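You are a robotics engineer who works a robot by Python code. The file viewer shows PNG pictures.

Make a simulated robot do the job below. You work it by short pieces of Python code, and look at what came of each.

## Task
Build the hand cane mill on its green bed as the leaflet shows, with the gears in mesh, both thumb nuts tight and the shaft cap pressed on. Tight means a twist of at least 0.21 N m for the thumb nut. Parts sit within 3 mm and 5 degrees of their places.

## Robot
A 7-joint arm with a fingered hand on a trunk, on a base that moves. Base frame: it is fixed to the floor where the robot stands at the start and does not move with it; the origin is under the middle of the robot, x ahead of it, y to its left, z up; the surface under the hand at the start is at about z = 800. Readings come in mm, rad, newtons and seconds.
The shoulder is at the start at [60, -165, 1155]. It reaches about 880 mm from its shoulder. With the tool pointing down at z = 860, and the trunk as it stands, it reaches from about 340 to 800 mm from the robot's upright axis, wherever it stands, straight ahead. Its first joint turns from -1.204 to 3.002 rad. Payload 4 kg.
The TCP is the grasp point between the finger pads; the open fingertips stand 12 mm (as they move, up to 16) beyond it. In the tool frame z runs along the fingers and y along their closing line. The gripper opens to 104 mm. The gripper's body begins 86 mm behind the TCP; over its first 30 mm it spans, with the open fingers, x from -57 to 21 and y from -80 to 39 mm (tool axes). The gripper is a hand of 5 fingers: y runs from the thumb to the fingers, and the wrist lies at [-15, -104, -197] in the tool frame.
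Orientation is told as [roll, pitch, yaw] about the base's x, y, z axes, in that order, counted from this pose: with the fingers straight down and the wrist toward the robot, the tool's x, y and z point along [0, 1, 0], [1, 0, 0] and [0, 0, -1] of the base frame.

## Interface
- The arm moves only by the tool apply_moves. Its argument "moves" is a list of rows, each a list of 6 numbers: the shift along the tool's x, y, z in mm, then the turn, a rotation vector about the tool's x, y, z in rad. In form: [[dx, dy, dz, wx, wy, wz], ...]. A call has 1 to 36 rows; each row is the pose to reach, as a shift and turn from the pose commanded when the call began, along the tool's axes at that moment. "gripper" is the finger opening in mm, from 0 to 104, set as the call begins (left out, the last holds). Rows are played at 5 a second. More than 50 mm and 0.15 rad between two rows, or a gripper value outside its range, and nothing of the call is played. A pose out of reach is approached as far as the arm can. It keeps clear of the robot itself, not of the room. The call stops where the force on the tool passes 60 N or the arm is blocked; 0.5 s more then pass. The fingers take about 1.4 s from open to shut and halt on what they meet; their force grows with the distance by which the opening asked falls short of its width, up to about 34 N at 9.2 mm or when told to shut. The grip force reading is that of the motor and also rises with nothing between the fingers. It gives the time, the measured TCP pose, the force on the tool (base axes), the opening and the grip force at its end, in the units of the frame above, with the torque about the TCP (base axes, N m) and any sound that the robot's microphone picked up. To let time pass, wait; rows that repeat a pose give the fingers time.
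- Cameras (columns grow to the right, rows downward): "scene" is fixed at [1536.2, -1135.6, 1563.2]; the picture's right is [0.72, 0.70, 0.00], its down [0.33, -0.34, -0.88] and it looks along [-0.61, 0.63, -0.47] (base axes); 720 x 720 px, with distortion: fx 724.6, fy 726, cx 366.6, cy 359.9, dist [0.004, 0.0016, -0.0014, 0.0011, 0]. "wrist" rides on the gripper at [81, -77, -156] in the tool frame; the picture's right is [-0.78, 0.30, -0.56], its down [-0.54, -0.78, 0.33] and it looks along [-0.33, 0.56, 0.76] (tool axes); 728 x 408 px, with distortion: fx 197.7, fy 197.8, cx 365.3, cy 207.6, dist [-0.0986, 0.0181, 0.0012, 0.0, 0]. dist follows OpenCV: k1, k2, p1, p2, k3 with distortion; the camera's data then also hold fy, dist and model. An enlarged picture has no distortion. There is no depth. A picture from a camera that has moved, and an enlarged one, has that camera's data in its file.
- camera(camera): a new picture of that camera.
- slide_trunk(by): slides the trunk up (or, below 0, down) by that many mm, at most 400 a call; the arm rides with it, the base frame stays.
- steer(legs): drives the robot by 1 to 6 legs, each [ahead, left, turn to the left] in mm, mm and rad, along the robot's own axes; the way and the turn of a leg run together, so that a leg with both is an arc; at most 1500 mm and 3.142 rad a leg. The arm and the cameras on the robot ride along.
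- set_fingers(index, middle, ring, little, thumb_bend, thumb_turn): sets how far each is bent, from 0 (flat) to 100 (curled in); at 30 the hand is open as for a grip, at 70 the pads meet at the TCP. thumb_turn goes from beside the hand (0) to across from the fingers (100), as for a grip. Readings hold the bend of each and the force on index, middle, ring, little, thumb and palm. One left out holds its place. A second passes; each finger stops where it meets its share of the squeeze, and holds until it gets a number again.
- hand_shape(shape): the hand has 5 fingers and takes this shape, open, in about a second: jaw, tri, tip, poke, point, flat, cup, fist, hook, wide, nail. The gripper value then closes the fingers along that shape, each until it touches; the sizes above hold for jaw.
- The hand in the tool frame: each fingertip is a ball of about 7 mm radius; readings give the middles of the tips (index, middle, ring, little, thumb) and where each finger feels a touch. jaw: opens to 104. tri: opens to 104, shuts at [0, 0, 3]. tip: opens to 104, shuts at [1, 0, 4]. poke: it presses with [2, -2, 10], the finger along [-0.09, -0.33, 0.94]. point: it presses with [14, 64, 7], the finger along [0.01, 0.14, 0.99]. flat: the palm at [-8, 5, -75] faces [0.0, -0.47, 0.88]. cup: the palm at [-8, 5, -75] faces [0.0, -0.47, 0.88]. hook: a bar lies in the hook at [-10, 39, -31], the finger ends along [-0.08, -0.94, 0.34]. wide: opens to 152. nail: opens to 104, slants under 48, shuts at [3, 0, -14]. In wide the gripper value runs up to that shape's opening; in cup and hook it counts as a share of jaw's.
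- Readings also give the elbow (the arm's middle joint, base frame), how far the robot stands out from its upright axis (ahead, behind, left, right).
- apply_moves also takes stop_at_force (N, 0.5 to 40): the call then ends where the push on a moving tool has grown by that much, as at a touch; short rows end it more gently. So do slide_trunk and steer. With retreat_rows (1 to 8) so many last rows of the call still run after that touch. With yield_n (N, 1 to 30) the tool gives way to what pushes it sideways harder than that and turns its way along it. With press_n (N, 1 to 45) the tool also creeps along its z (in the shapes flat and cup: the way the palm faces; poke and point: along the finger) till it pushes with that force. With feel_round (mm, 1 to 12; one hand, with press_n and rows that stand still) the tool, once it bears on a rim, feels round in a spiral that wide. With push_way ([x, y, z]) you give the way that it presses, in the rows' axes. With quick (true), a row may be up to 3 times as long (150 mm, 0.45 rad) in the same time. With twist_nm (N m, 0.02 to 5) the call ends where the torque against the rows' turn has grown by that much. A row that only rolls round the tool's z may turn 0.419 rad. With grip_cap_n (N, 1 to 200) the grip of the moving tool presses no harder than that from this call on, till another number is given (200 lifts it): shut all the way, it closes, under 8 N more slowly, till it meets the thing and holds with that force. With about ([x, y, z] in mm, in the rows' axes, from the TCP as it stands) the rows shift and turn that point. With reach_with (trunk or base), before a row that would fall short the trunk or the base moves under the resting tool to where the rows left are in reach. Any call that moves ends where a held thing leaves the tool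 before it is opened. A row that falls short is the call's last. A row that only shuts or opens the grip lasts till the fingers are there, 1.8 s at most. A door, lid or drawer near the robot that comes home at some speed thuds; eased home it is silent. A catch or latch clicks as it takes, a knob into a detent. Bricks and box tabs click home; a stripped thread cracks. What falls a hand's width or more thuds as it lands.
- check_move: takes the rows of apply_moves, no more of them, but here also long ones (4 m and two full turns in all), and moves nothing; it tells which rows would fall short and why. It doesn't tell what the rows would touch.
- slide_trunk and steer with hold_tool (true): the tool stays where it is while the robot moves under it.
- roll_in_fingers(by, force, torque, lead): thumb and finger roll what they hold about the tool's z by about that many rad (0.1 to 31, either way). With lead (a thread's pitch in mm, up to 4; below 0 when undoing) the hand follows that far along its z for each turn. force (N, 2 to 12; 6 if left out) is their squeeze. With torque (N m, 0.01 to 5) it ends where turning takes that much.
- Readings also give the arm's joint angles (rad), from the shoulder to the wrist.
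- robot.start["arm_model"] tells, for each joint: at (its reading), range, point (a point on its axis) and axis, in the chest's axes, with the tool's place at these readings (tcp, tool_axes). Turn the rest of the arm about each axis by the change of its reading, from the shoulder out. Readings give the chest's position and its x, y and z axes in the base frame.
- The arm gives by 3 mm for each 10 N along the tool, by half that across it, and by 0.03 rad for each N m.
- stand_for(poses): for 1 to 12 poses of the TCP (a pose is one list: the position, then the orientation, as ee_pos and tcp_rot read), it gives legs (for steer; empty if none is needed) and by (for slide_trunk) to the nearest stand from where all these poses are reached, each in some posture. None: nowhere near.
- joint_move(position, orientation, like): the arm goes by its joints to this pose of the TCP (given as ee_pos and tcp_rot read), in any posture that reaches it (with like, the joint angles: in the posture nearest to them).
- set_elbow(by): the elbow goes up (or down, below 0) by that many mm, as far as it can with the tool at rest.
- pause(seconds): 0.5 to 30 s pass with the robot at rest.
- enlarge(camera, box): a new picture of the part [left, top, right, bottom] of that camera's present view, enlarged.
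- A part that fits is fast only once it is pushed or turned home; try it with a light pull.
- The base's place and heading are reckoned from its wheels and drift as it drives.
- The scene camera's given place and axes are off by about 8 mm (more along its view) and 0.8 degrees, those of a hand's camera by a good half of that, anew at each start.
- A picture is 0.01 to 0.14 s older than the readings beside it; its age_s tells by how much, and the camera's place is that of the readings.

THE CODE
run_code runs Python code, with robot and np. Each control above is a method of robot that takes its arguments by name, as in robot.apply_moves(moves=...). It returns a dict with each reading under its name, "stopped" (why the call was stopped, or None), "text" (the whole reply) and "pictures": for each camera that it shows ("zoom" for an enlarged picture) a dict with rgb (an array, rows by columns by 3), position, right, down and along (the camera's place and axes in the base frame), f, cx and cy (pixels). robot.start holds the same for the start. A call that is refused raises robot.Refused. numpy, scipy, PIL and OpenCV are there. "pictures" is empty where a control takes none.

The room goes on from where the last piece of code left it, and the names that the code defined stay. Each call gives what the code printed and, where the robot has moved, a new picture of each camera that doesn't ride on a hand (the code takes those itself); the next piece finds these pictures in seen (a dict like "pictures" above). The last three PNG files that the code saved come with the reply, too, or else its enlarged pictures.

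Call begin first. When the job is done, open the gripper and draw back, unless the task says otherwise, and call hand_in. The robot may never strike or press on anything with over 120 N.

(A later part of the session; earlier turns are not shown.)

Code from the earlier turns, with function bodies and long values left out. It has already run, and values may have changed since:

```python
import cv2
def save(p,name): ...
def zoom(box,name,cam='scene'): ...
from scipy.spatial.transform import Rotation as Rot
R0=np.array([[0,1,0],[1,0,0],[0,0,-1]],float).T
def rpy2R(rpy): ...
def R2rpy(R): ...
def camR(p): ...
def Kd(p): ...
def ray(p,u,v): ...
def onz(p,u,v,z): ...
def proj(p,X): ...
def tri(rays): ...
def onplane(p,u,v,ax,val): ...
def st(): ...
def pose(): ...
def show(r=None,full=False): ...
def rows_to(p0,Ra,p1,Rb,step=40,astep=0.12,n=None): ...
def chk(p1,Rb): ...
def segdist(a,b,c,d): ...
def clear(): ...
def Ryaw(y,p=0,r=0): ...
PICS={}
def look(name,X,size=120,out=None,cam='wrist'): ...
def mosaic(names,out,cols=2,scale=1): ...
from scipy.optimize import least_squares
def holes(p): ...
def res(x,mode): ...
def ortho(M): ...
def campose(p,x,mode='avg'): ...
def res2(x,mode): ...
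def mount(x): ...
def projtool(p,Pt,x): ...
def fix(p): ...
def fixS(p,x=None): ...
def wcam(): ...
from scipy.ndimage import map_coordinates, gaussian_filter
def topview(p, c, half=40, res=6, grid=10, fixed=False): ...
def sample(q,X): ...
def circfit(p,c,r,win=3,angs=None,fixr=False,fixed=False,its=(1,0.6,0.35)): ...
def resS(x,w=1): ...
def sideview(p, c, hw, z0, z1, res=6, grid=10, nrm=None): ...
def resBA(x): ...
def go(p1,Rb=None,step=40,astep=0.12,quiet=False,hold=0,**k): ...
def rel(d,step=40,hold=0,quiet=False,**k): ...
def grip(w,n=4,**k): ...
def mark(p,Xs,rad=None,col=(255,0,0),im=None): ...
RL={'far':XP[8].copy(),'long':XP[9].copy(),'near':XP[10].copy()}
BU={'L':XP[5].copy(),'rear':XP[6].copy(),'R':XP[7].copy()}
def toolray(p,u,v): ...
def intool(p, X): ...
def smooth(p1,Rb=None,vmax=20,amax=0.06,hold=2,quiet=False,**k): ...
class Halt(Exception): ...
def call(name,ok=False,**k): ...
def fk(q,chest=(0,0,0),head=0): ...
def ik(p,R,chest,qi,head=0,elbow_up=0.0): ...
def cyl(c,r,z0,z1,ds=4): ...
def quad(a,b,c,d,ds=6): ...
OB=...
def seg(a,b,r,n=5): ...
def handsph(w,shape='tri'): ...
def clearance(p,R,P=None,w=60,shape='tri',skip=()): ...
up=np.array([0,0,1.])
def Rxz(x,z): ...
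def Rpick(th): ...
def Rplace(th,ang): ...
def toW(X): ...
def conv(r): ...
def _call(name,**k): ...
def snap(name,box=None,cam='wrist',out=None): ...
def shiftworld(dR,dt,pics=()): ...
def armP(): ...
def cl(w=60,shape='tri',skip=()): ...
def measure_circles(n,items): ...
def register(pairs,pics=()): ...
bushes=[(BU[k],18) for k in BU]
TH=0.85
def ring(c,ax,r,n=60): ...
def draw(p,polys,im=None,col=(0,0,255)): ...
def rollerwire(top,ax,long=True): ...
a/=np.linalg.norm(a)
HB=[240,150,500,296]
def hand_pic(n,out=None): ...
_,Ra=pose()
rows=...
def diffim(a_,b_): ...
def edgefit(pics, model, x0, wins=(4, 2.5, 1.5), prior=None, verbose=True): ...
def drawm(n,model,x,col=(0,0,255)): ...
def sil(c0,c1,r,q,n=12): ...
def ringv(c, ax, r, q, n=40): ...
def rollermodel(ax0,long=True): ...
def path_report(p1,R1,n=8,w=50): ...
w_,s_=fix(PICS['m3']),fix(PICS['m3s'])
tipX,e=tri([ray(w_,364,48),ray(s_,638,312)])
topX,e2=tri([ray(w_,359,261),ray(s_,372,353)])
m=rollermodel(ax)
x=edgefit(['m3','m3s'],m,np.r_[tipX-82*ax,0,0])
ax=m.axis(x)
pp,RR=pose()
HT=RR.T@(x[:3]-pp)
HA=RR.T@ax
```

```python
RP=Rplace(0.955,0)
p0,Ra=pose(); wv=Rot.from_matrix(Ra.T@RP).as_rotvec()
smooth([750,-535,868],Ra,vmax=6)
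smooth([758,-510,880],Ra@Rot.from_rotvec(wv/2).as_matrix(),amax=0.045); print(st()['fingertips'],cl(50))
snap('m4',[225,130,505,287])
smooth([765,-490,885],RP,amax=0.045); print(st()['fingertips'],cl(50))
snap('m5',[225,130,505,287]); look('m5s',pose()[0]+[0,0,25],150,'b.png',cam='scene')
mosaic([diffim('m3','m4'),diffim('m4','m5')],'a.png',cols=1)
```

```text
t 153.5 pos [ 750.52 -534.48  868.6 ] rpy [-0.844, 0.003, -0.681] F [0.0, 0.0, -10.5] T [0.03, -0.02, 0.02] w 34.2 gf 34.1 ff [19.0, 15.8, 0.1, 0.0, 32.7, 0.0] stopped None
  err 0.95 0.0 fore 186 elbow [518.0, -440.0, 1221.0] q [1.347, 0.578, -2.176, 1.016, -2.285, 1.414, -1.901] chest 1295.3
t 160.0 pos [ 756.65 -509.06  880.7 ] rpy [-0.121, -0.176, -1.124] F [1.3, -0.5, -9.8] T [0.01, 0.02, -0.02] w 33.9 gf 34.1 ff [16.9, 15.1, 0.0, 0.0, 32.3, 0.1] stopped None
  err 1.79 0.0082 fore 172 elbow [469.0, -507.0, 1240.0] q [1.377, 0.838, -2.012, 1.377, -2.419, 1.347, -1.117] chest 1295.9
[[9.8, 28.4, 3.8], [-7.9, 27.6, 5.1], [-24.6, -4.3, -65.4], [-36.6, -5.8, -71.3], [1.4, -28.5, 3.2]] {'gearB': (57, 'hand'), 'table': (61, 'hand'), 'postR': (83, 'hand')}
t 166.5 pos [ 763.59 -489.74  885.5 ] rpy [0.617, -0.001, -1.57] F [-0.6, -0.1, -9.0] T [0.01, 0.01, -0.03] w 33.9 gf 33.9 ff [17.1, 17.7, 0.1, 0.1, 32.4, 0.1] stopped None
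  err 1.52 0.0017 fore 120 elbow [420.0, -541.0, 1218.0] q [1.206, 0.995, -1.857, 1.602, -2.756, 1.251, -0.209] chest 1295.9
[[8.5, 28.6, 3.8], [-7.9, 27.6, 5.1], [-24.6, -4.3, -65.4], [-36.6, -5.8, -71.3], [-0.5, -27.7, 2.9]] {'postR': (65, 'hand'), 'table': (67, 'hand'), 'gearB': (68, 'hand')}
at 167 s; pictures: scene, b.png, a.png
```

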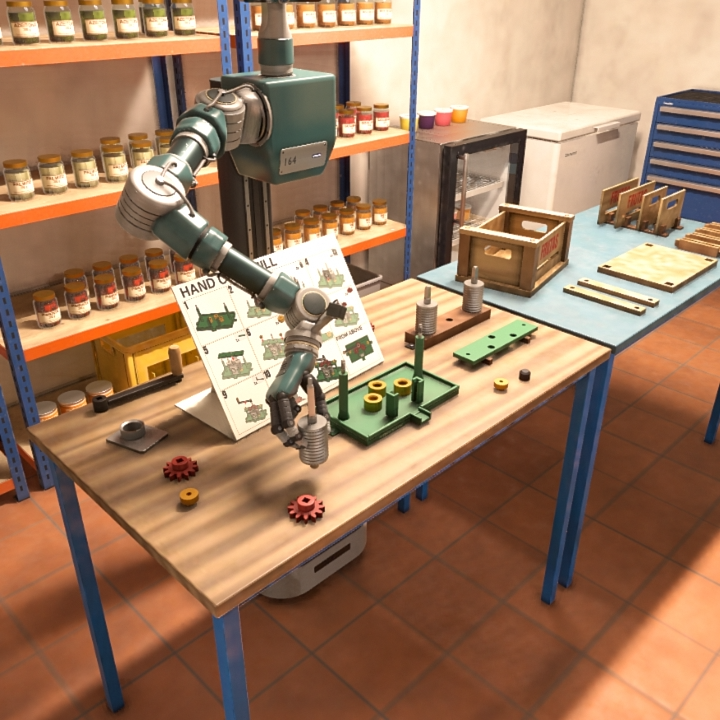

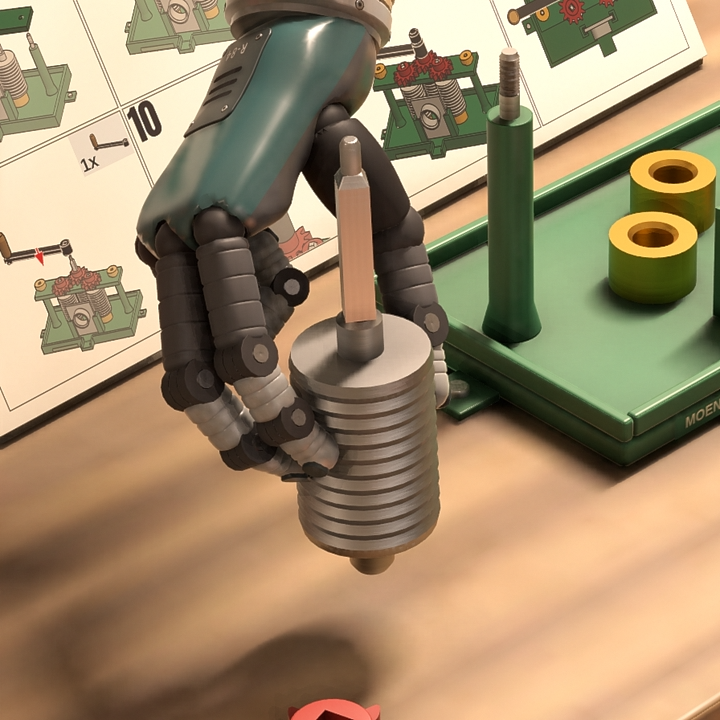

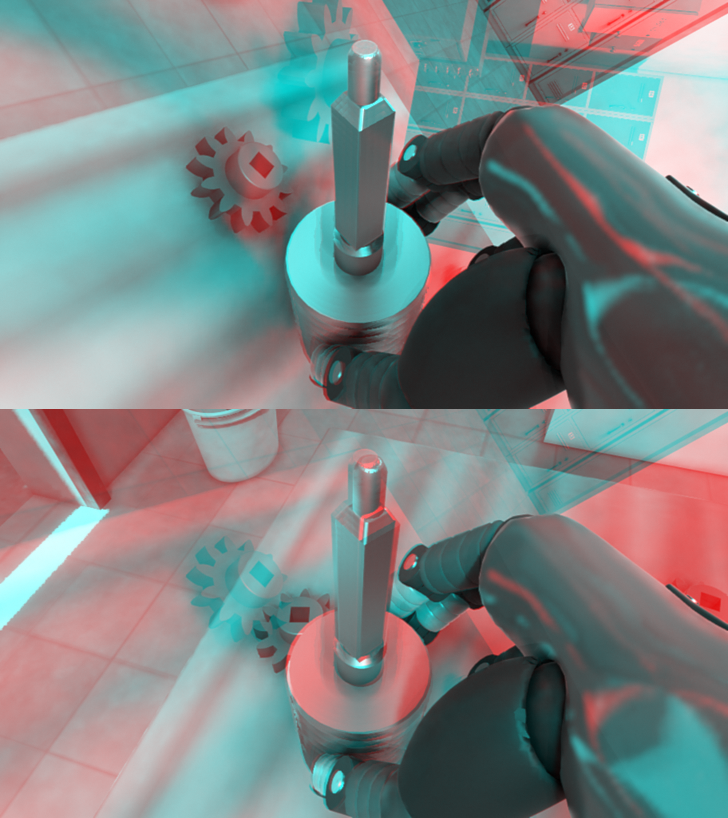

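```python
def fitroller(tag,long=True,out='a.png'):
    global HT,HA
    pp,RR=pose(); snap(tag,[225,130,505,287] if long else [230,160,490,306]); look(tag+'s',pp+RR@(HT-(10 if long else 25)*HA),120,cam='scene')
    m=rollermodel(RR@HA,long); x=edgefit([tag,tag+'s'],m,np.r_[pp+RR@HT,0,0],wins=(5,3,2,1.2)); ax=m.axis(x)
    mosaic([drawm(tag,m,x),drawm(tag+'s',m,x)],out)
    HT=RR.T@(x[:3]-pp); HA=RR.T@ax; print('top',x[:3],'axis',np.round(ax,3).tolist(),'pin',x[:3]-90*ax,'| in hand',HT,np.round(HA,3).tolist())
    return x[:3],ax
def alignR(ax):
    v=np.cross(ax,up); return Rot.from_rotvec(v).as_matrix()
top,ax=fitroller('m6')
smooth([765,-490,1012],RP,vmax=12)
r=call('set_elbow',by=90); show(); print(clear(),cl(50))
```

```text
fit [ 764.81 -490.53  915.4     0.58    1.79] n 279 inl 0.78
top [ 764.81 -490.53  915.4 ] axis [-0.016, -0.01, 1.0] pin [ 766.21 -489.66  825.41] | in hand [ 18.29   0.82 -23.68] [0.566, 0.011, -0.824]
t 170.4 pos [ 765.79 -489.93 1011.8 ] rpy [0.615, 0.003, -1.571] F [-0.3, 1.3, -10.2] T [-0.01, 0.03, 0.02] w 33.9 gf 34.3 ff [17.0, 17.6, 0.0, 0.0, 32.5, 0.0] stopped None
  err 0.82 0.0031 fore 182 elbow [393.0, -564.0, 1269.0] q [1.44, 1.136, -1.791, 1.822, -2.59, 1.415, -0.422] chest 1294.0
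t 171.7 pos [ 765.59 -489.83 1011.4 ] rpy [0.615, 0.001, -1.571] F [-0.2, -0.4, -10.0] T [-0.01, 0.05, -0.02] w 33.9 gf 34.3 ff [17.4, 16.4, 0.0, 0.0, 31.4, 0.1] stopped None
{'elbow': [412.0, -557.0, 1313.0], 'wrist': [640.0, -386.0, 1164.0], 'fore': 207, 'upper': 257, 'q': [1.55, 1.08, -2.032, 1.78, -2.585, 1.332, -0.291], 'chestz': np.float64(1325.7)} {'postR': (147, 'hand'), 'leaf': (164, 'fore'), 'gearB': (177, 'hand')}
at 172 s; pictures: scene, a.png
```

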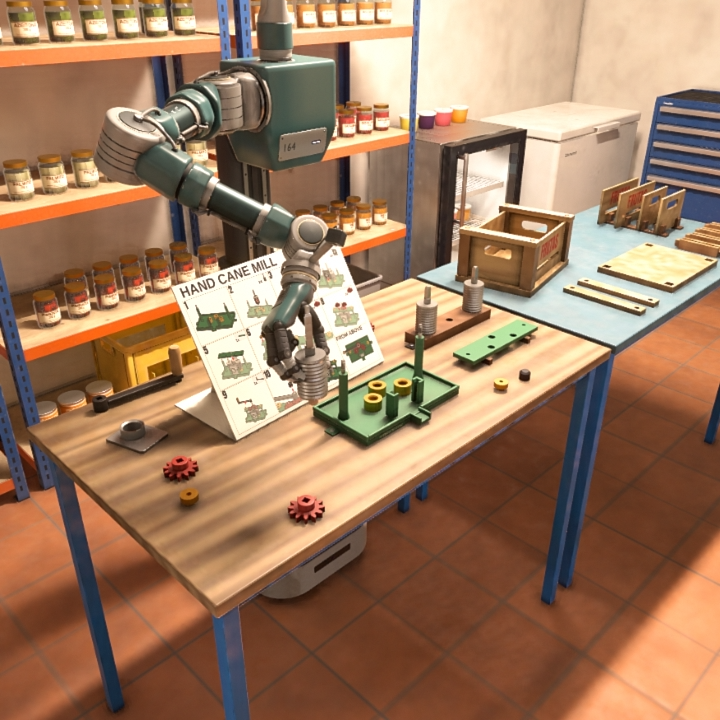

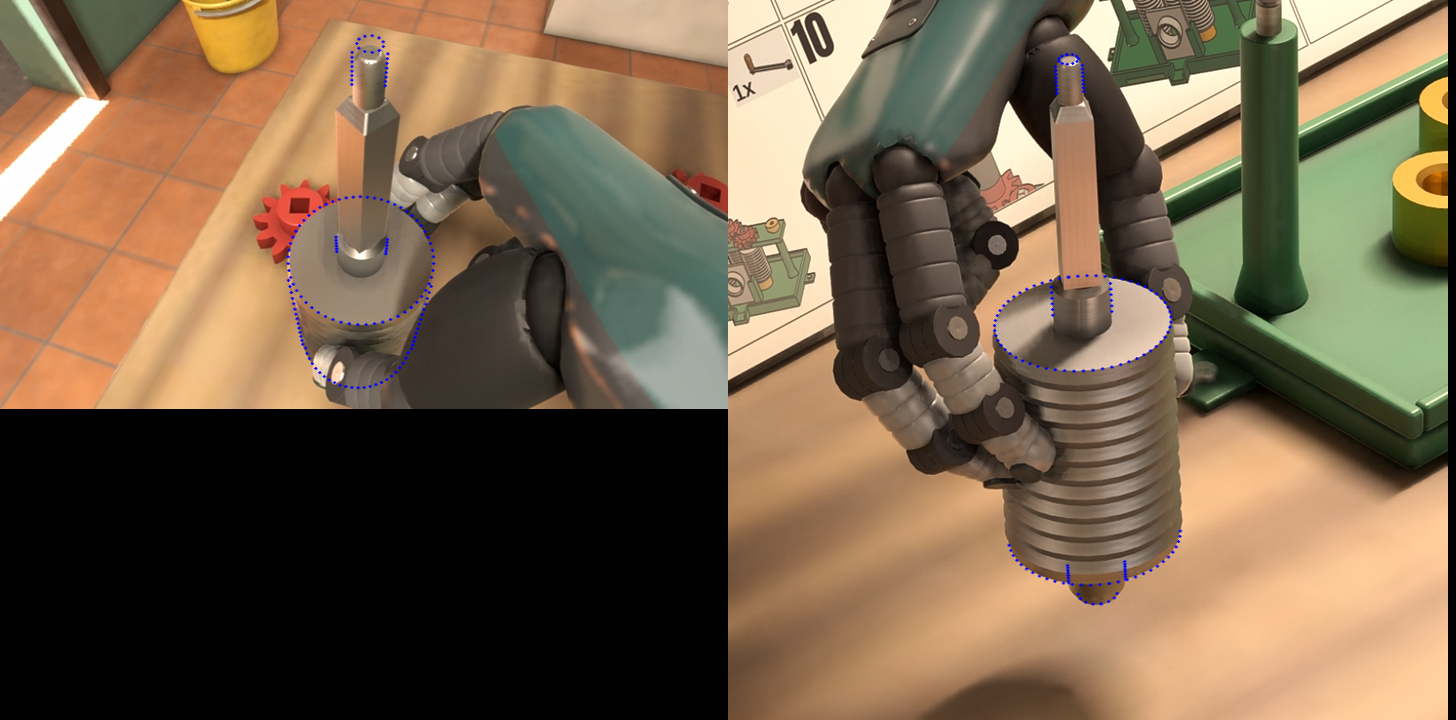

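```python
RP=alignR(ax)@RP
smooth([720,-300,1012],RP,vmax=14); print(cl(50))
r=call('set_elbow',by=90); print(clear())
def tcp_for(pin,R): return np.array(pin,float)-R@(HT-90*HA)
smooth(tcp_for(BU['rear']+[0,0,110],RP),RP,vmax=12); print(cl(50))
r=call('set_elbow',by=60); print(clear())
smooth(tcp_for(BU['rear']+[0,0,55],RP),RP,vmax=10); print(cl(50))
assert cl(50).get('leaf',(99,))[0]>50
smooth(tcp_for(BU['rear']+[0,0,12],RP),RP,vmax=8); print(cl(50))
top,ax=fitroller('m7'); print(BU['rear'])
for n in ('m7','m7s'): measure_circles(n,bushes)
```

```text
t 176.8 pos [ 717.78 -303.07 1012.5 ] rpy [0.598, -0.006, -1.57] F [0.3, 0.4, -9.8] T [-0.01, 0.04, 0.0] w 33.9 gf 34.1 ff [16.8, 17.6, 0.0, 0.0, 32.2, 0.0] stopped None
  err 3.82 0.0043 fore 211 elbow [505.0, -474.0, 1290.0] q [1.508, 0.717, -1.97, 1.991, -2.445, 1.782, 0.023] chest 1315.3
{'postR': (65, 'hand'), 'slots': (135, 'hand'), 'postL': (154, 'hand')}
{'elbow': [528.0, -425.0, 1379.0], 'wrist': [594.0, -198.0, 1166.0], 'fore': 214, 'upper': 290, 'q': [1.831, 0.531, -2.398, 1.991, -2.229, 1.529, 0.267], 'chestz': np.float64(1318.1)}
t 181.3 pos [ 658.06 -225.63 1007.3 ] rpy [0.6, -0.006, -1.569] F [0.5, -0.1, -9.5] T [0.05, 0.03, 0.02] w 33.5 gf 33.8 ff [16.7, 17.5, 0.1, 0.0, 32.2, 0.0] stopped None
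  err 2.82 0.0039 fore 164 elbow [553.0, -384.0, 1340.0] q [1.669, 0.403, -2.225, 2.087, -2.187, 1.78, 0.438] chest 1322.5
{'postL': (87, 'hand'), 'postR': (90, 'hand'), 'leaf': (119, 'fore')}
{'elbow': [559.0, -347.0, 1386.0], 'wrist': [535.0, -121.0, 1160.0], 'fore': 165, 'upper': 295, 'q': [1.789, 0.281, -2.388, 2.075, -2.087, 1.623, 0.543], 'chestz': np.float64(1326.9)}
t 185.2 pos [ 656.47 -229.53  951.5 ] rpy [0.599, -0.015, -1.569] F [0.4, 0.2, -9.5] T [-0.01, 0.02, 0.0] w 33.5 gf 33.6 ff [16.7, 13.7, 0.0, 0.0, 31.6, 0.0] stopped None
  err 1.75 0.0057 fore 135 elbow [559.0, -358.0, 1318.0] q [1.604, 0.321, -2.349, 1.995, -2.231, 1.686, 0.52] chest 1320.3
{'postR': (59, 'hand'), 'postL': (63, 'hand'), 'leaf': (86, 'fore')}
t 187.6 pos [ 655.17 -227.94  907.3 ] rpy [0.599, -0.017, -1.569] F [0.3, 0.2, -9.6] T [0.01, 0.02, -0.01] w 33.3 gf 33.9 ff [15.5, 16.4, 0.1, 0.0, 32.5, 0.0] stopped None
  err 2.2 0.0076 fore 126 elbow [564.0, -347.0, 1284.0] q [1.504, 0.283, -2.381, 1.89, -2.286, 1.648, 0.543] chest 1320.3
{'postR': (50, 'hand'), 'postL': (52, 'hand'), 'slots': (60, 'hand')}
fit [ 655.3  -227.19  935.21    3.16    0.33] n 283 inl 0.77
top [ 655.3  -227.19  935.21] axis [-0.026, 0.02, 0.999] pin [ 657.66 -228.97  845.25] | in hand [ 15.84  -0.28 -22.98] [0.542, -0.003, -0.84]
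[ 658.85 -228.46  835.94]
   m7 [ 658.85 -228.46  835.94] [-2.05  4.38  0.  ] 17.78 0.32
   m7 [ 688.78 -270.69  835.91] [-1.47 -0.24  0.  ] 19.72 0.37
at 188 s; pictures: scene, a.png
```

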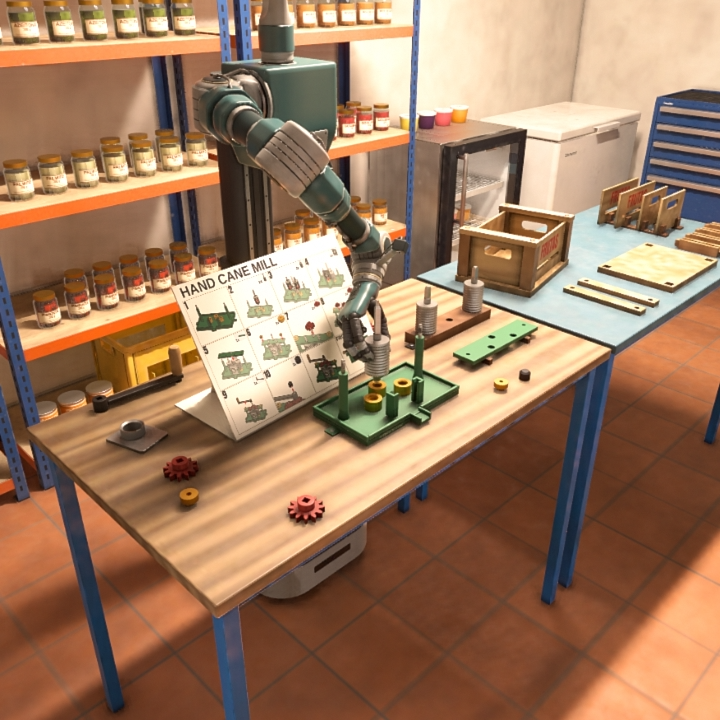

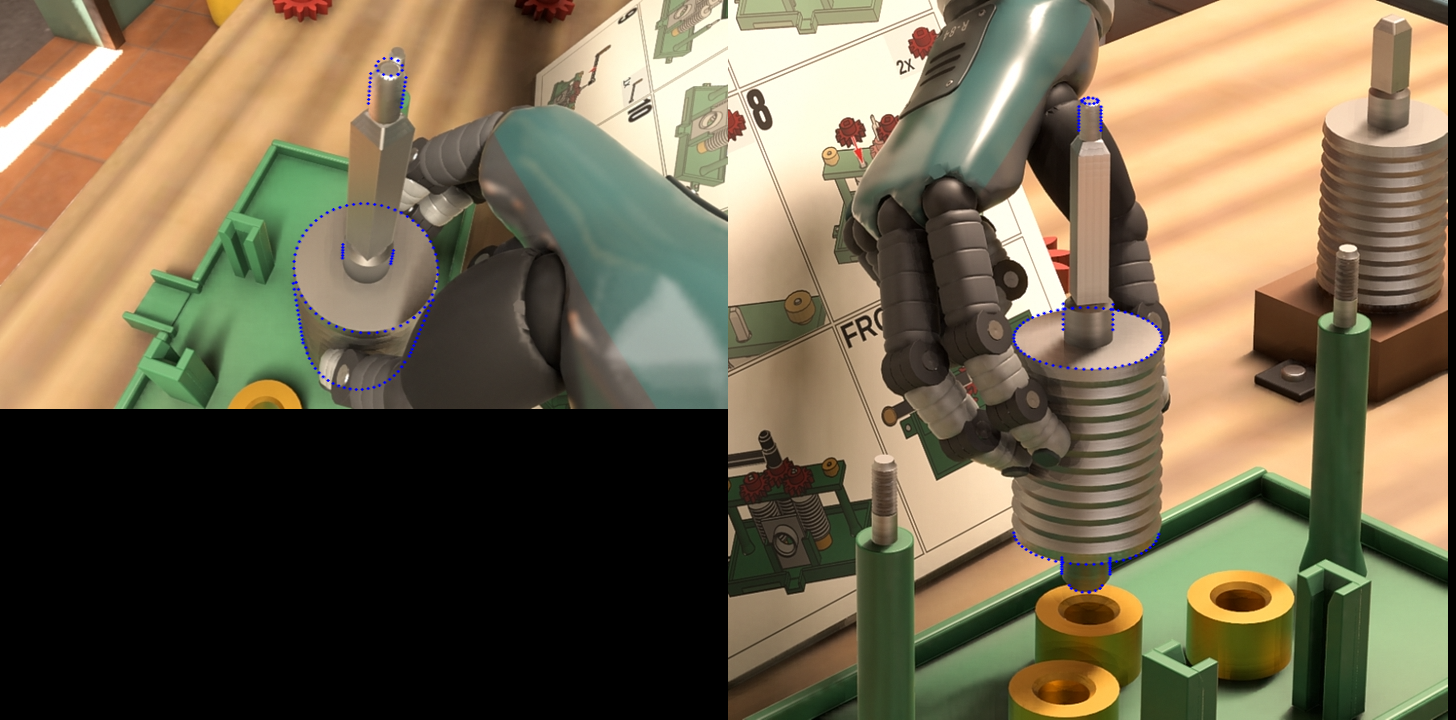

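```python
RP=alignR(ax)@pose()[1]
smooth(tcp_for(BU['rear']+[0,0,5],RP),RP,vmax=3)
for i in range(9):
    r=rel([0,0,-3],step=1.5,hold=2)
    if r['force'][2]>-3: break
top,ax=fitroller('m8')
```

```text
t 188.7 pos [ 658.27 -227.73  902.8 ] rpy [0.572, 0.008, -1.57] F [-0.3, 0.0, -10.8] T [-0.03, 0.03, -0.01] w 33.4 gf 33.8 ff [16.0, 16.4, 0.0, 0.1, 32.6, 0.0] stopped None
  err 1.0 0.0054 fore 134 elbow [557.0, -365.0, 1272.0] q [1.485, 0.335, -2.328, 1.892, -2.309, 1.646, 0.482] chest 1316.0
t 189.6 pos [ 658.97 -228.13  901.6 ] rpy [0.572, 0.008, -1.57] F [-0.4, 0.1, -10.4] T [0.0, 0.02, -0.01] w 33.4 gf 34.3 ff [16.7, 16.3, 0.1, 0.0, 32.8, 0.1] stopped None
t 190.5 pos [ 657.77 -228.43  898.3 ] rpy [0.572, 0.008, -1.57] F [0.0, -0.4, -10.4] T [-0.01, 0.0, 0.01] w 33.4 gf 34.5 ff [16.7, 16.4, 0.1, 0.1, 32.8, 0.0] stopped None
t 191.4 pos [ 658.77 -227.43  895.4 ] rpy [0.572, 0.008, -1.57] F [-0.4, 0.1, -10.3] T [0.04, 0.0, 0.0] w 33.4 gf 33.9 ff [16.7, 16.4, 0.0, 0.0, 32.9, 0.1] stopped None
t 192.3 pos [ 658.37 -229.03  891.5 ] rpy [0.572, 0.008, -1.57] F [-0.8, -1.1, -9.6] T [0.0, 0.02, 0.0] w 33.2 gf 34.2 ff [17.8, 17.3, 0.0, 0.0, 32.8, 0.0] stopped None
t 193.2 pos [ 659.27 -229.13  888.8 ] rpy [0.572, 0.006, -1.57] F [0.0, -0.1, -10.3] T [0.02, 0.04, -0.01] w 33.2 gf 34.1 ff [17.8, 17.6, 0.0, 0.1, 32.8, 0.0] stopped None
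t 194.1 pos [ 658.87 -229.33  886.1 ] rpy [0.572, 0.006, -1.57] F [0.0, -0.9, -9.7] T [0.02, 0.06, 0.02] w 33.2 gf 33.9 ff [17.8, 17.5, 0.1, 0.0, 32.7, 0.0] stopped None
t 195.0 pos [ 658.47 -227.83  882.7 ] rpy [0.572, 0.006, -1.57] F [0.0, -0.5, -9.5] T [-0.06, 0.05, 0.05] w 33.2 gf 34.2 ff [17.8, 17.3, 0.0, 0.0, 32.6, 0.0] stopped None
t 195.9 pos [ 658.47 -227.73  880.7 ] rpy [0.572, 0.006, -1.57] F [-0.2, -0.6, -9.6] T [-0.03, 0.03, -0.02] w 33.2 gf 33.9 ff [17.9, 17.6, 0.1, 0.0, 32.6, 0.0] stopped None
t 196.8 pos [ 657.57 -228.33  878.  ] rpy [0.573, 0.007, -1.568] F [0.4, -0.6, -5.8] T [-0.04, 0.07, 0.02] w 33.2 gf 34.3 ff [18.3, 16.8, 0.1, 0.0, 32.7, 0.0] stopped None
fit [ 658.97 -229.08  906.25    0.56    0.31] n 274 inl 0.75
top [ 658.97 -229.08  906.25] axis [-0.007, -0.004, 1.0] pin [ 659.57 -228.73  816.25] | in hand [ 16.49   0.55 -22.98] [0.537, -0.003, -0.844]
at 197 s; pictures: scene, a.png
```

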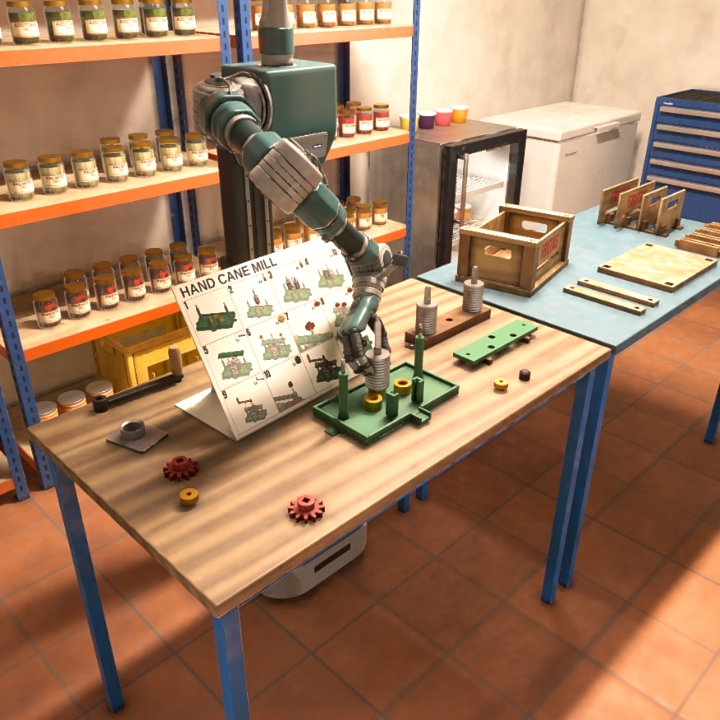

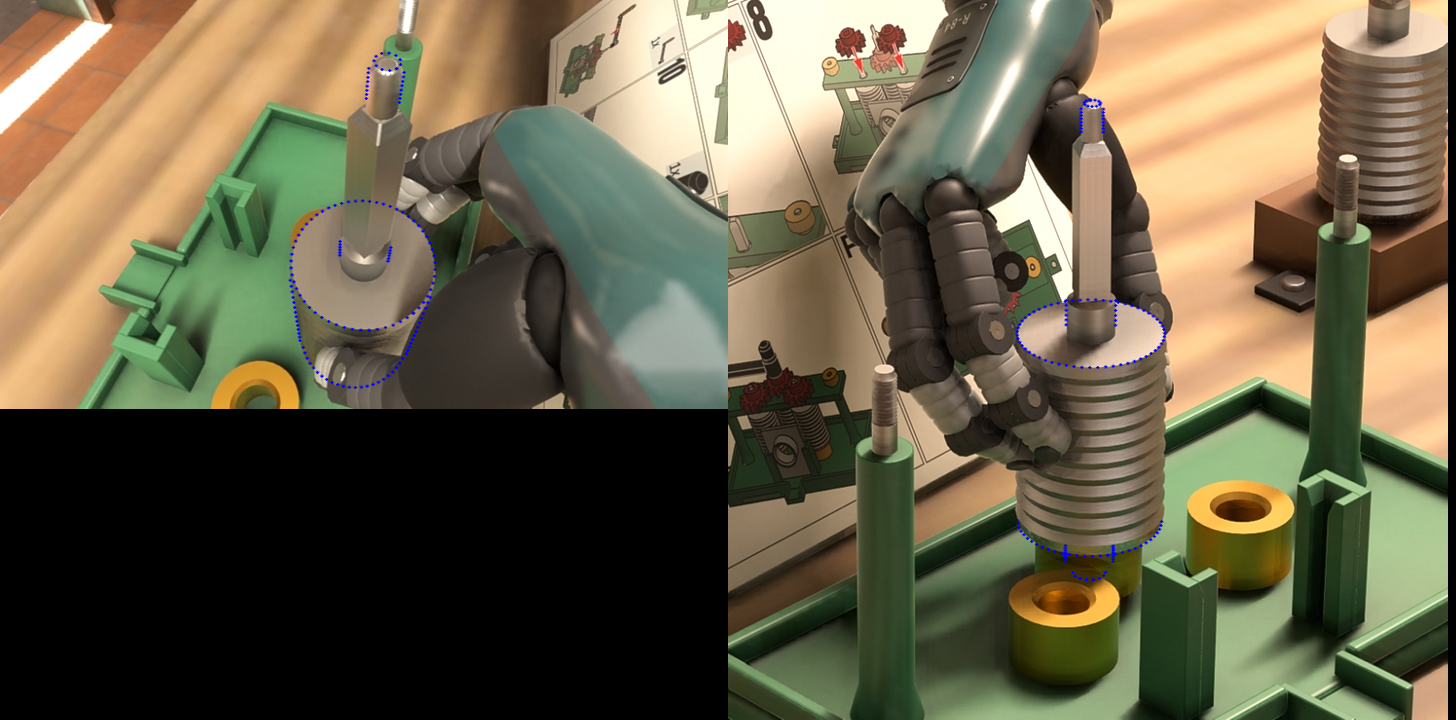

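```python
rel([0,0,-2],step=1,hold=2)
grip(66,n=5)
rel([-4,0,50],step=10,stop_at_force=4)
go([665,-228,1060],step=25); print(cl())
OB['rear']=np.vstack([cyl(BU['rear'],25,836,906),cyl(BU['rear'],8,906,989)])
go([680,-200,1120],Ryaw(-0.8),quiet=True)
go([600,0,1100],R0); 
look('k5s',BU['rear']+[0,0,60],130,'a.png',cam='scene')
look('k5',RL['near'],200,'b.png'); measure_circles('k5',[(RL['near'],24)])
```

```text
t 197.7 pos [ 657.67 -228.03  878.2 ] rpy [0.576, 0.005, -1.569] F [0.7, -1.7, 0.7] T [-0.12, 0.05, 0.01] w 33.2 gf 33.5 ff [19.4, 18.3, 0.0, 0.1, 32.7, 0.1] stopped None
t 201.1 pos [ 656.37 -228.83  877.2 ] rpy [0.575, 0.009, -1.569] F [0.1, 0.2, 0.4] T [0.02, 0.02, 0.06] w 67.2 gf 0.2 ff [0.1, 0.0, 0.0, 0.0, 0.1, 0.0] stopped None
  tips [[9.3, 41.1, 3.5], [-9.1, 40.4, 4.6], [-24.8, -7.1, -55.9], [-35.8, -7.7, -62.1], [-0.3, -41.0, 3.0]]
t 203.8 pos [ 653.17 -227.84  926.2 ] rpy [0.575, 0.009, -1.569] F [0.7, -0.8, -0.8] T [0.01, 0.02, -0.01] w 67.2 gf 0.0 ff [0.0, 0.1, 0.1, 0.0, 0.0, 0.0] stopped None
t 205.5 pos [ 663.97 -227.11 1057.1 ] rpy [0.572, 0.008, -1.57] F [0.5, -0.5, -0.1] T [0.01, -0.01, 0.0] w 67.2 gf 0.0 ff [0.1, 0.1, 0.1, 0.0, 0.0, 0.0] stopped None
  err 3.2 0.0033 fore 209 elbow [542.0, -401.0, 1378.0] q [1.81, 0.454, -2.164, 2.133, -2.059, 1.777, 0.335] chest 1315.2
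{'postR': (121, 'hand'), 'postL': (124, 'hand'), 'leaf': (154, 'hand')}
t 210.4 pos [ 600.55   -3.39 1098.6 ] rpy [-0.004, -0.004, 0.005] F [1.5, 0.1, 0.6] T [-0.01, -0.02, 0.0] w 67.2 gf 0.0 ff [0.1, 0.0, 0.0, 0.0, 0.0, 0.0] stopped None
  err 3.71 0.0074 fore 268 elbow [548.0, -298.0, 1442.0] q [1.97, 0.147, -1.977, 2.114, -2.021, 1.342, -1.073] chest 1317.8
   k5 [552.25  42.83 897.11] [ 0.83 -2.06  0.  ] 24.0 1.0
at 210 s; pictures: scene, a.png, b.png
```

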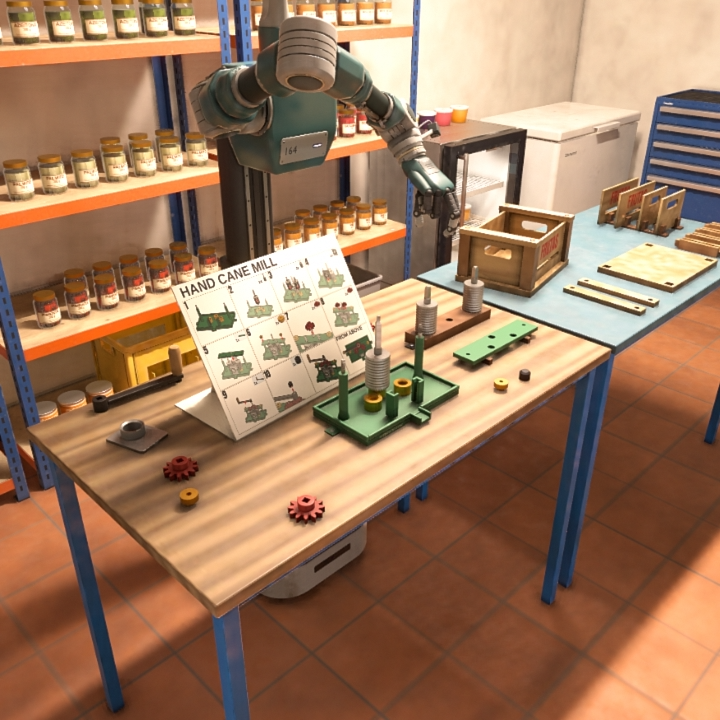

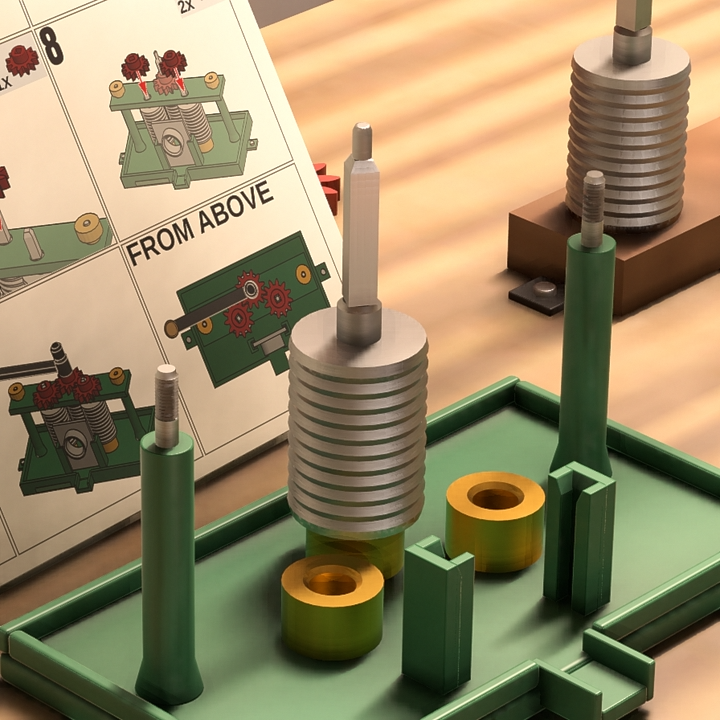

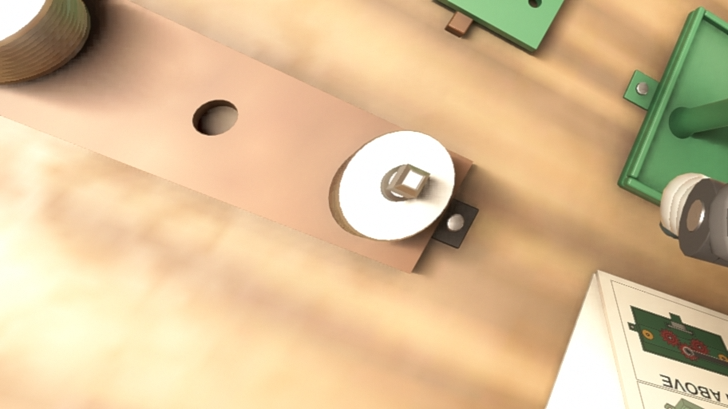

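```python
go([688,-100,1080],R0,gripper=44,quiet=True)
go([688.3,-185.9,1020],R0,quiet=True)
go([688.3,-185.9,960],R0,step=15,stop_at_force=2); print(cl(44))
look('t1s',[680,-200,970],130,'a.png',cam='scene')
go([688.3,-185.9,920],R0,step=3,stop_at_force=1.5); print(cl(44))
look('t2s',[680,-200,960],110,'b.png',cam='scene'); snap('t2',[260,150,560,318],out='c.png')
```

```text
t 215.7 pos [ 687.55 -185.85  960.7 ] rpy [0.004, -0.005, -0.004] F [0.1, 0.0, -0.2] T [0.01, 0.03, 0.01] w 44.1 gf 0.0 ff [0.0, 0.0, 0.0, 0.0, 0.1, 0.0] stopped None
  err 1.03 0.0077 fore 199 elbow [512.0, -462.0, 1324.0] q [1.621, 0.67, -2.176, 2.009, -2.557, 1.052, -1.351] chest 1322.7
{'rear': (12, 'hand'), 'postL': (56, 'hand'), 'slots': (82, 'hand')}
t 218.9 pos [ 689.45 -184.74  919.6 ] rpy [0.001, 0.002, 0.004] F [-0.5, -0.3, 0.1] T [-0.02, -0.05, 0.03] w 44.1 gf 0.0 ff [0.0, 0.0, 0.0, 0.0, 0.0, 0.0] stopped None
  err 1.68 0.0044 fore 185 elbow [514.0, -454.0, 1302.0] q [1.529, 0.637, -2.187, 1.929, -2.634, 1.016, -1.321] chest 1322.5
{'rear': (13, 'hand'), 'slots': (41, 'hand'), 'postL': (48, 'hand')}
at 219 s; pictures: scene, a.png, b.png, c.png
```

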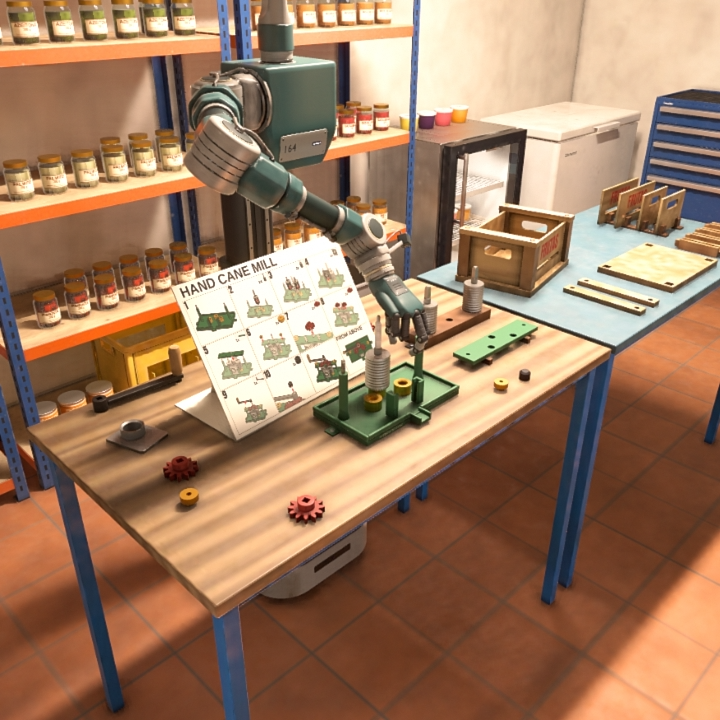

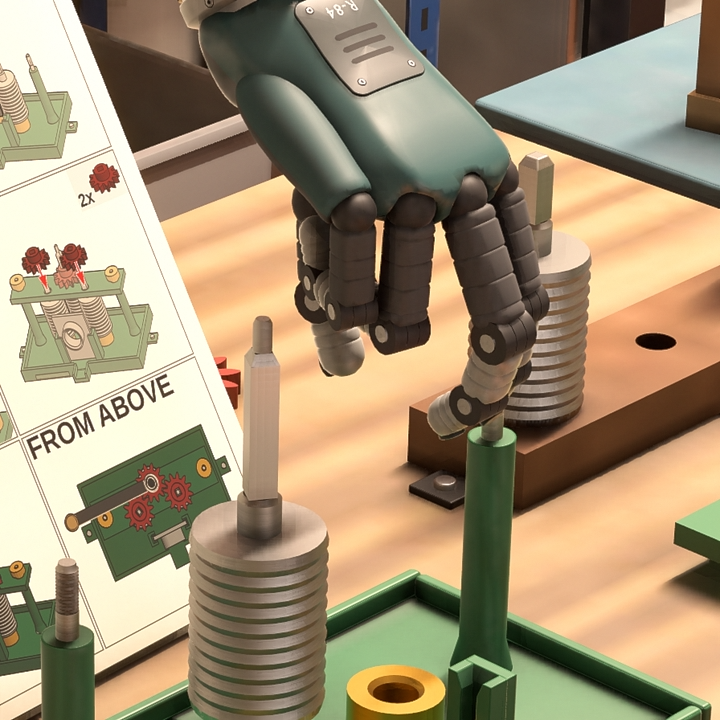

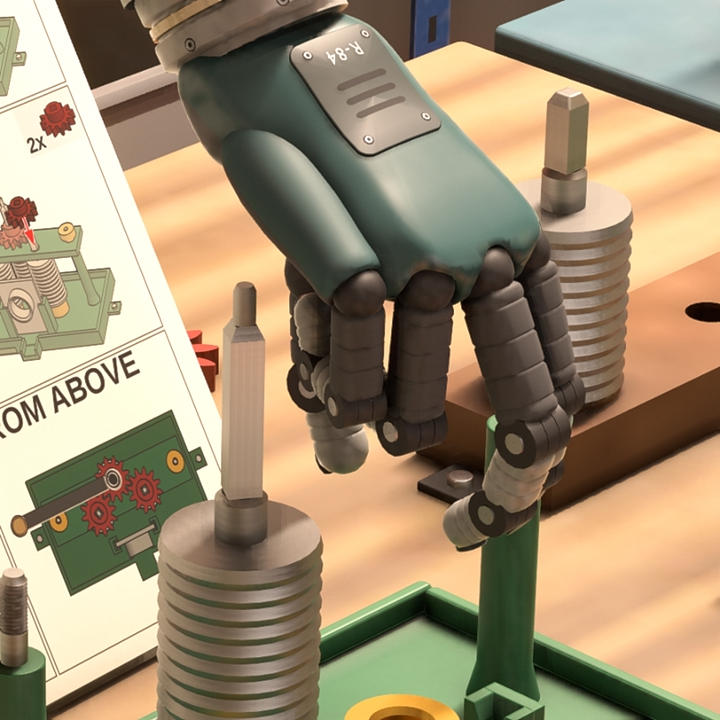

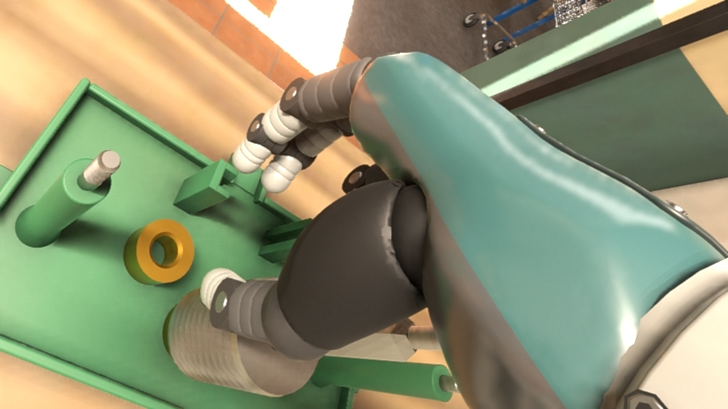

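```python
go([688.3,-185.9,892],R0,step=2,stop_at_force=1.5); print(cl(44))
look('t2s',[680,-200,950],110,'b.png',cam='scene')
go([688.3,-185.9,1030],R0,step=20,quiet=True)
```

```text
t 222.8 pos [ 687.95 -186.35  891.5 ] rpy [-0.001, 0.002, 0.004] F [0.9, 0.6, 0.1] T [-0.05, 0.0, 0.0] w 44.1 gf 0.1 ff [0.0, 0.0, 0.0, 0.0, 0.0, 0.7] stopped None
  err 0.76 0.0044 fore 173 elbow [518.0, -448.0, 1279.0] q [1.463, 0.621, -2.192, 1.874, -2.695, 0.993, -1.295] chest 1322.5
{'rear': (2, 'hand'), 'slots': (13, 'hand'), 'postL': (49, 'hand')}
at 225 s; pictures: scene, b.png
```

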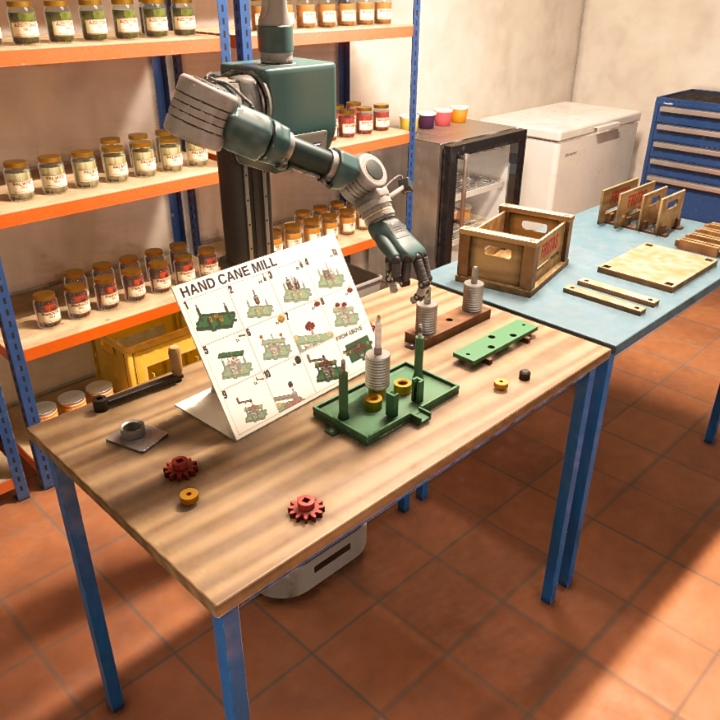

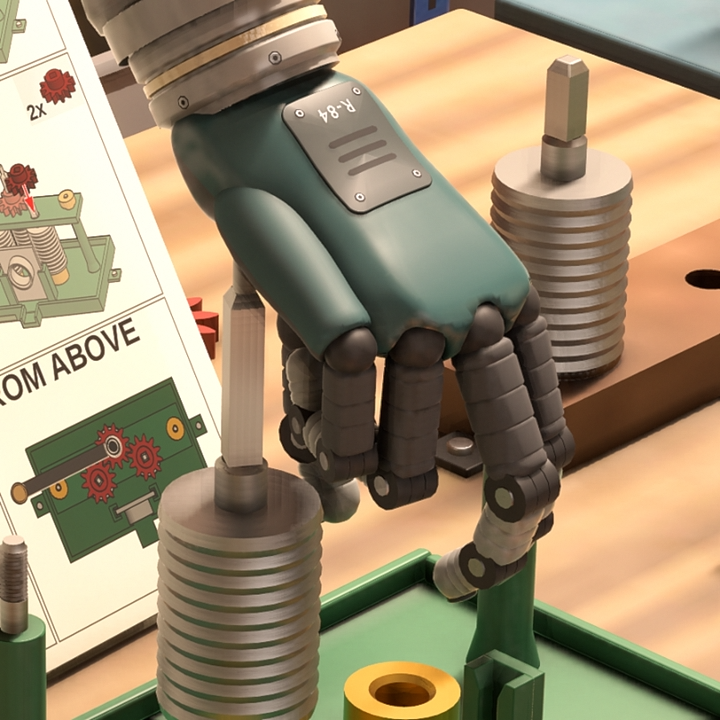

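```python
def pick_roller(key,tag):
    global HT,HA
    c=RL[key].copy()
    go([c[0],c[1],1030],R0,gripper=68,quiet=True)
    go([c[0],c[1],960],R0,step=20,quiet=True,hold=2)
    look(tag+'a',c,200); c1,r_,q=circfit(PICS[tag+'a'],c,24,4,its=(1,1,0.6,0.35)); print(c1,r_,q,cl(68))
    assert q>0.6
    go([c1[0],c1[1],915],R0,step=10,stop_at_force=3,quiet=True)
    look(tag+'b',c,200); c2,r_,q=circfit(PICS[tag+'b'],c1,24,3,its=(1,1,0.6,0.35)); print(c2,r_,q,intool(PICS[tag+'b'],c2))
    c3=(c1+c2)/2
    r=go([c3[0],c3[1],886],R0,step=6,stop_at_force=3); assert not r['stopped']
    grip(0,n=9)
    for i in range(3): r=rel([0,0,4],step=2,hold=2)
    print(r['fingertips'])
    HT=np.array([0,0,-10.]);HA=np.array([0,0,-1.])
    snap(tag+'c',[230,160,490,306]); call('pause',seconds=4); snap(tag+'d',[230,160,490,306]); show()
    look(tag+'s',pose()[0],120,'b.png',cam='scene')
    mosaic([diffim(tag+'c',tag+'d')],'c.png',cols=1)
go([620,-50,1060],R0,quiet=True)
pick_roller('near','p1')
```

```text
t 227.6 pos [ 550.11   47.57 1033.4 ] rpy [-0.005, 0.006, 0.002] F [-0.2, -0.4, -0.5] T [-0.04, 0.01, 0.0] w 64.6 gf 0.2 ff [0.0, 0.0, 0.1, 0.0, 0.0, 0.0] stopped None
  err 6.21 0.008 fore 222 elbow [574.0, -238.0, 1347.0] q [1.663, -0.021, -1.927, 2.054, -2.206, 1.562, -0.963] chest 1322.0
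t 229.6 pos [555.73  38.09 957.5 ] rpy [0.002, 0.002, 0.004] F [-0.6, 0.5, 0.0] T [-0.04, 0.02, 0.01] w 64.7 gf 0.0 ff [0.0, 0.1, 0.1, 0.0, 0.0, 0.0] stopped None
  err 6.39 0.0047 fore 159 elbow [573.0, -242.0, 1284.0] q [1.552, -0.017, -2.032, 2.005, -2.351, 1.522, -0.935] chest 1300.4
[551.91  41.74 897.11] 23.869050917953 0.8833333333333333 {'near': (24, 'hand'), 'leaf': (115, 'fore'), 'rack': (119, 'hand')}
[551.8   42.5  897.11] 23.856625996192978 0.8 [ 1.23  0.97 18.81]
t 233.4 pos [550.43  40.87 887.1 ] rpy [-0.005, 0.003, -0.002] F [0.2, -1.2, -0.4] T [0.0, -0.02, -0.02] w 64.7 gf 0.1 ff [0.0, 0.0, 0.1, 0.0, 0.1, 0.0] stopped None
  err 2.19 0.0062 fore 111 elbow [559.0, -244.0, 1208.0] q [1.321, -0.012, -2.073, 1.874, -2.552, 1.531, -0.984] chest 1301.5
t 236.3 pos [550.92  41.07 887.3 ] rpy [-0.003, 0.004, -0.0] F [-0.6, 1.0, 0.9] T [0.04, 0.1, 0.04] w 35.7 gf 34.0 ff [16.7, 15.0, 0.0, 0.1, 32.7, 0.1] stopped None
  tips [[9.4, 27.6, 4.3], [-10.2, 27.1, 3.9], [-24.6, -3.8, -64.7], [-36.7, -6.6, -69.5], [-0.8, -27.9, 3.0]]
t 237.2 pos [552.72  42.68 886.9 ] rpy [-0.0, 0.003, -0.0] F [-0.8, -0.1, -10.1] T [-0.05, 0.04, -0.06] w 35.0 gf 33.7 ff [16.1, 14.9, 0.1, 0.0, 31.0, 0.0] stopped None
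t 238.1 pos [553.32  42.18 890.5 ] rpy [0.001, 0.002, -0.0] F [-0.9, -0.5, -9.7] T [0.02, -0.01, 0.01] w 34.9 gf 33.9 ff [16.1, 15.0, 0.0, 0.1, 30.8, 0.0] stopped None
t 239.0 pos [552.32  42.68 898.7 ] rpy [0.001, 0.002, -0.0] F [-0.1, 0.8, -9.8] T [0.01, 0.01, 0.0] w 34.7 gf 33.8 ff [16.2, 15.0, 0.0, 0.0, 30.9, 0.0] stopped None
[[9.4, 27.6, 4.3], [-10.2, 27.1, 3.9], [-25.7, -3.7, -66.8], [-36.7, -6.6, -69.5], [-0.4, -28.7, 3.2]]
t 243.0 pos [552.32  42.68 898.5 ] rpy [0.001, 0.002, -0.0] F [0.0, -0.4, -9.9] T [-0.03, 0.01, 0.0] w 34.8 gf 34.1 ff [15.9, 15.9, 0.1, 0.0, 31.1, 0.0] stopped None
at 243 s; pictures: scene, b.png, c.png
```

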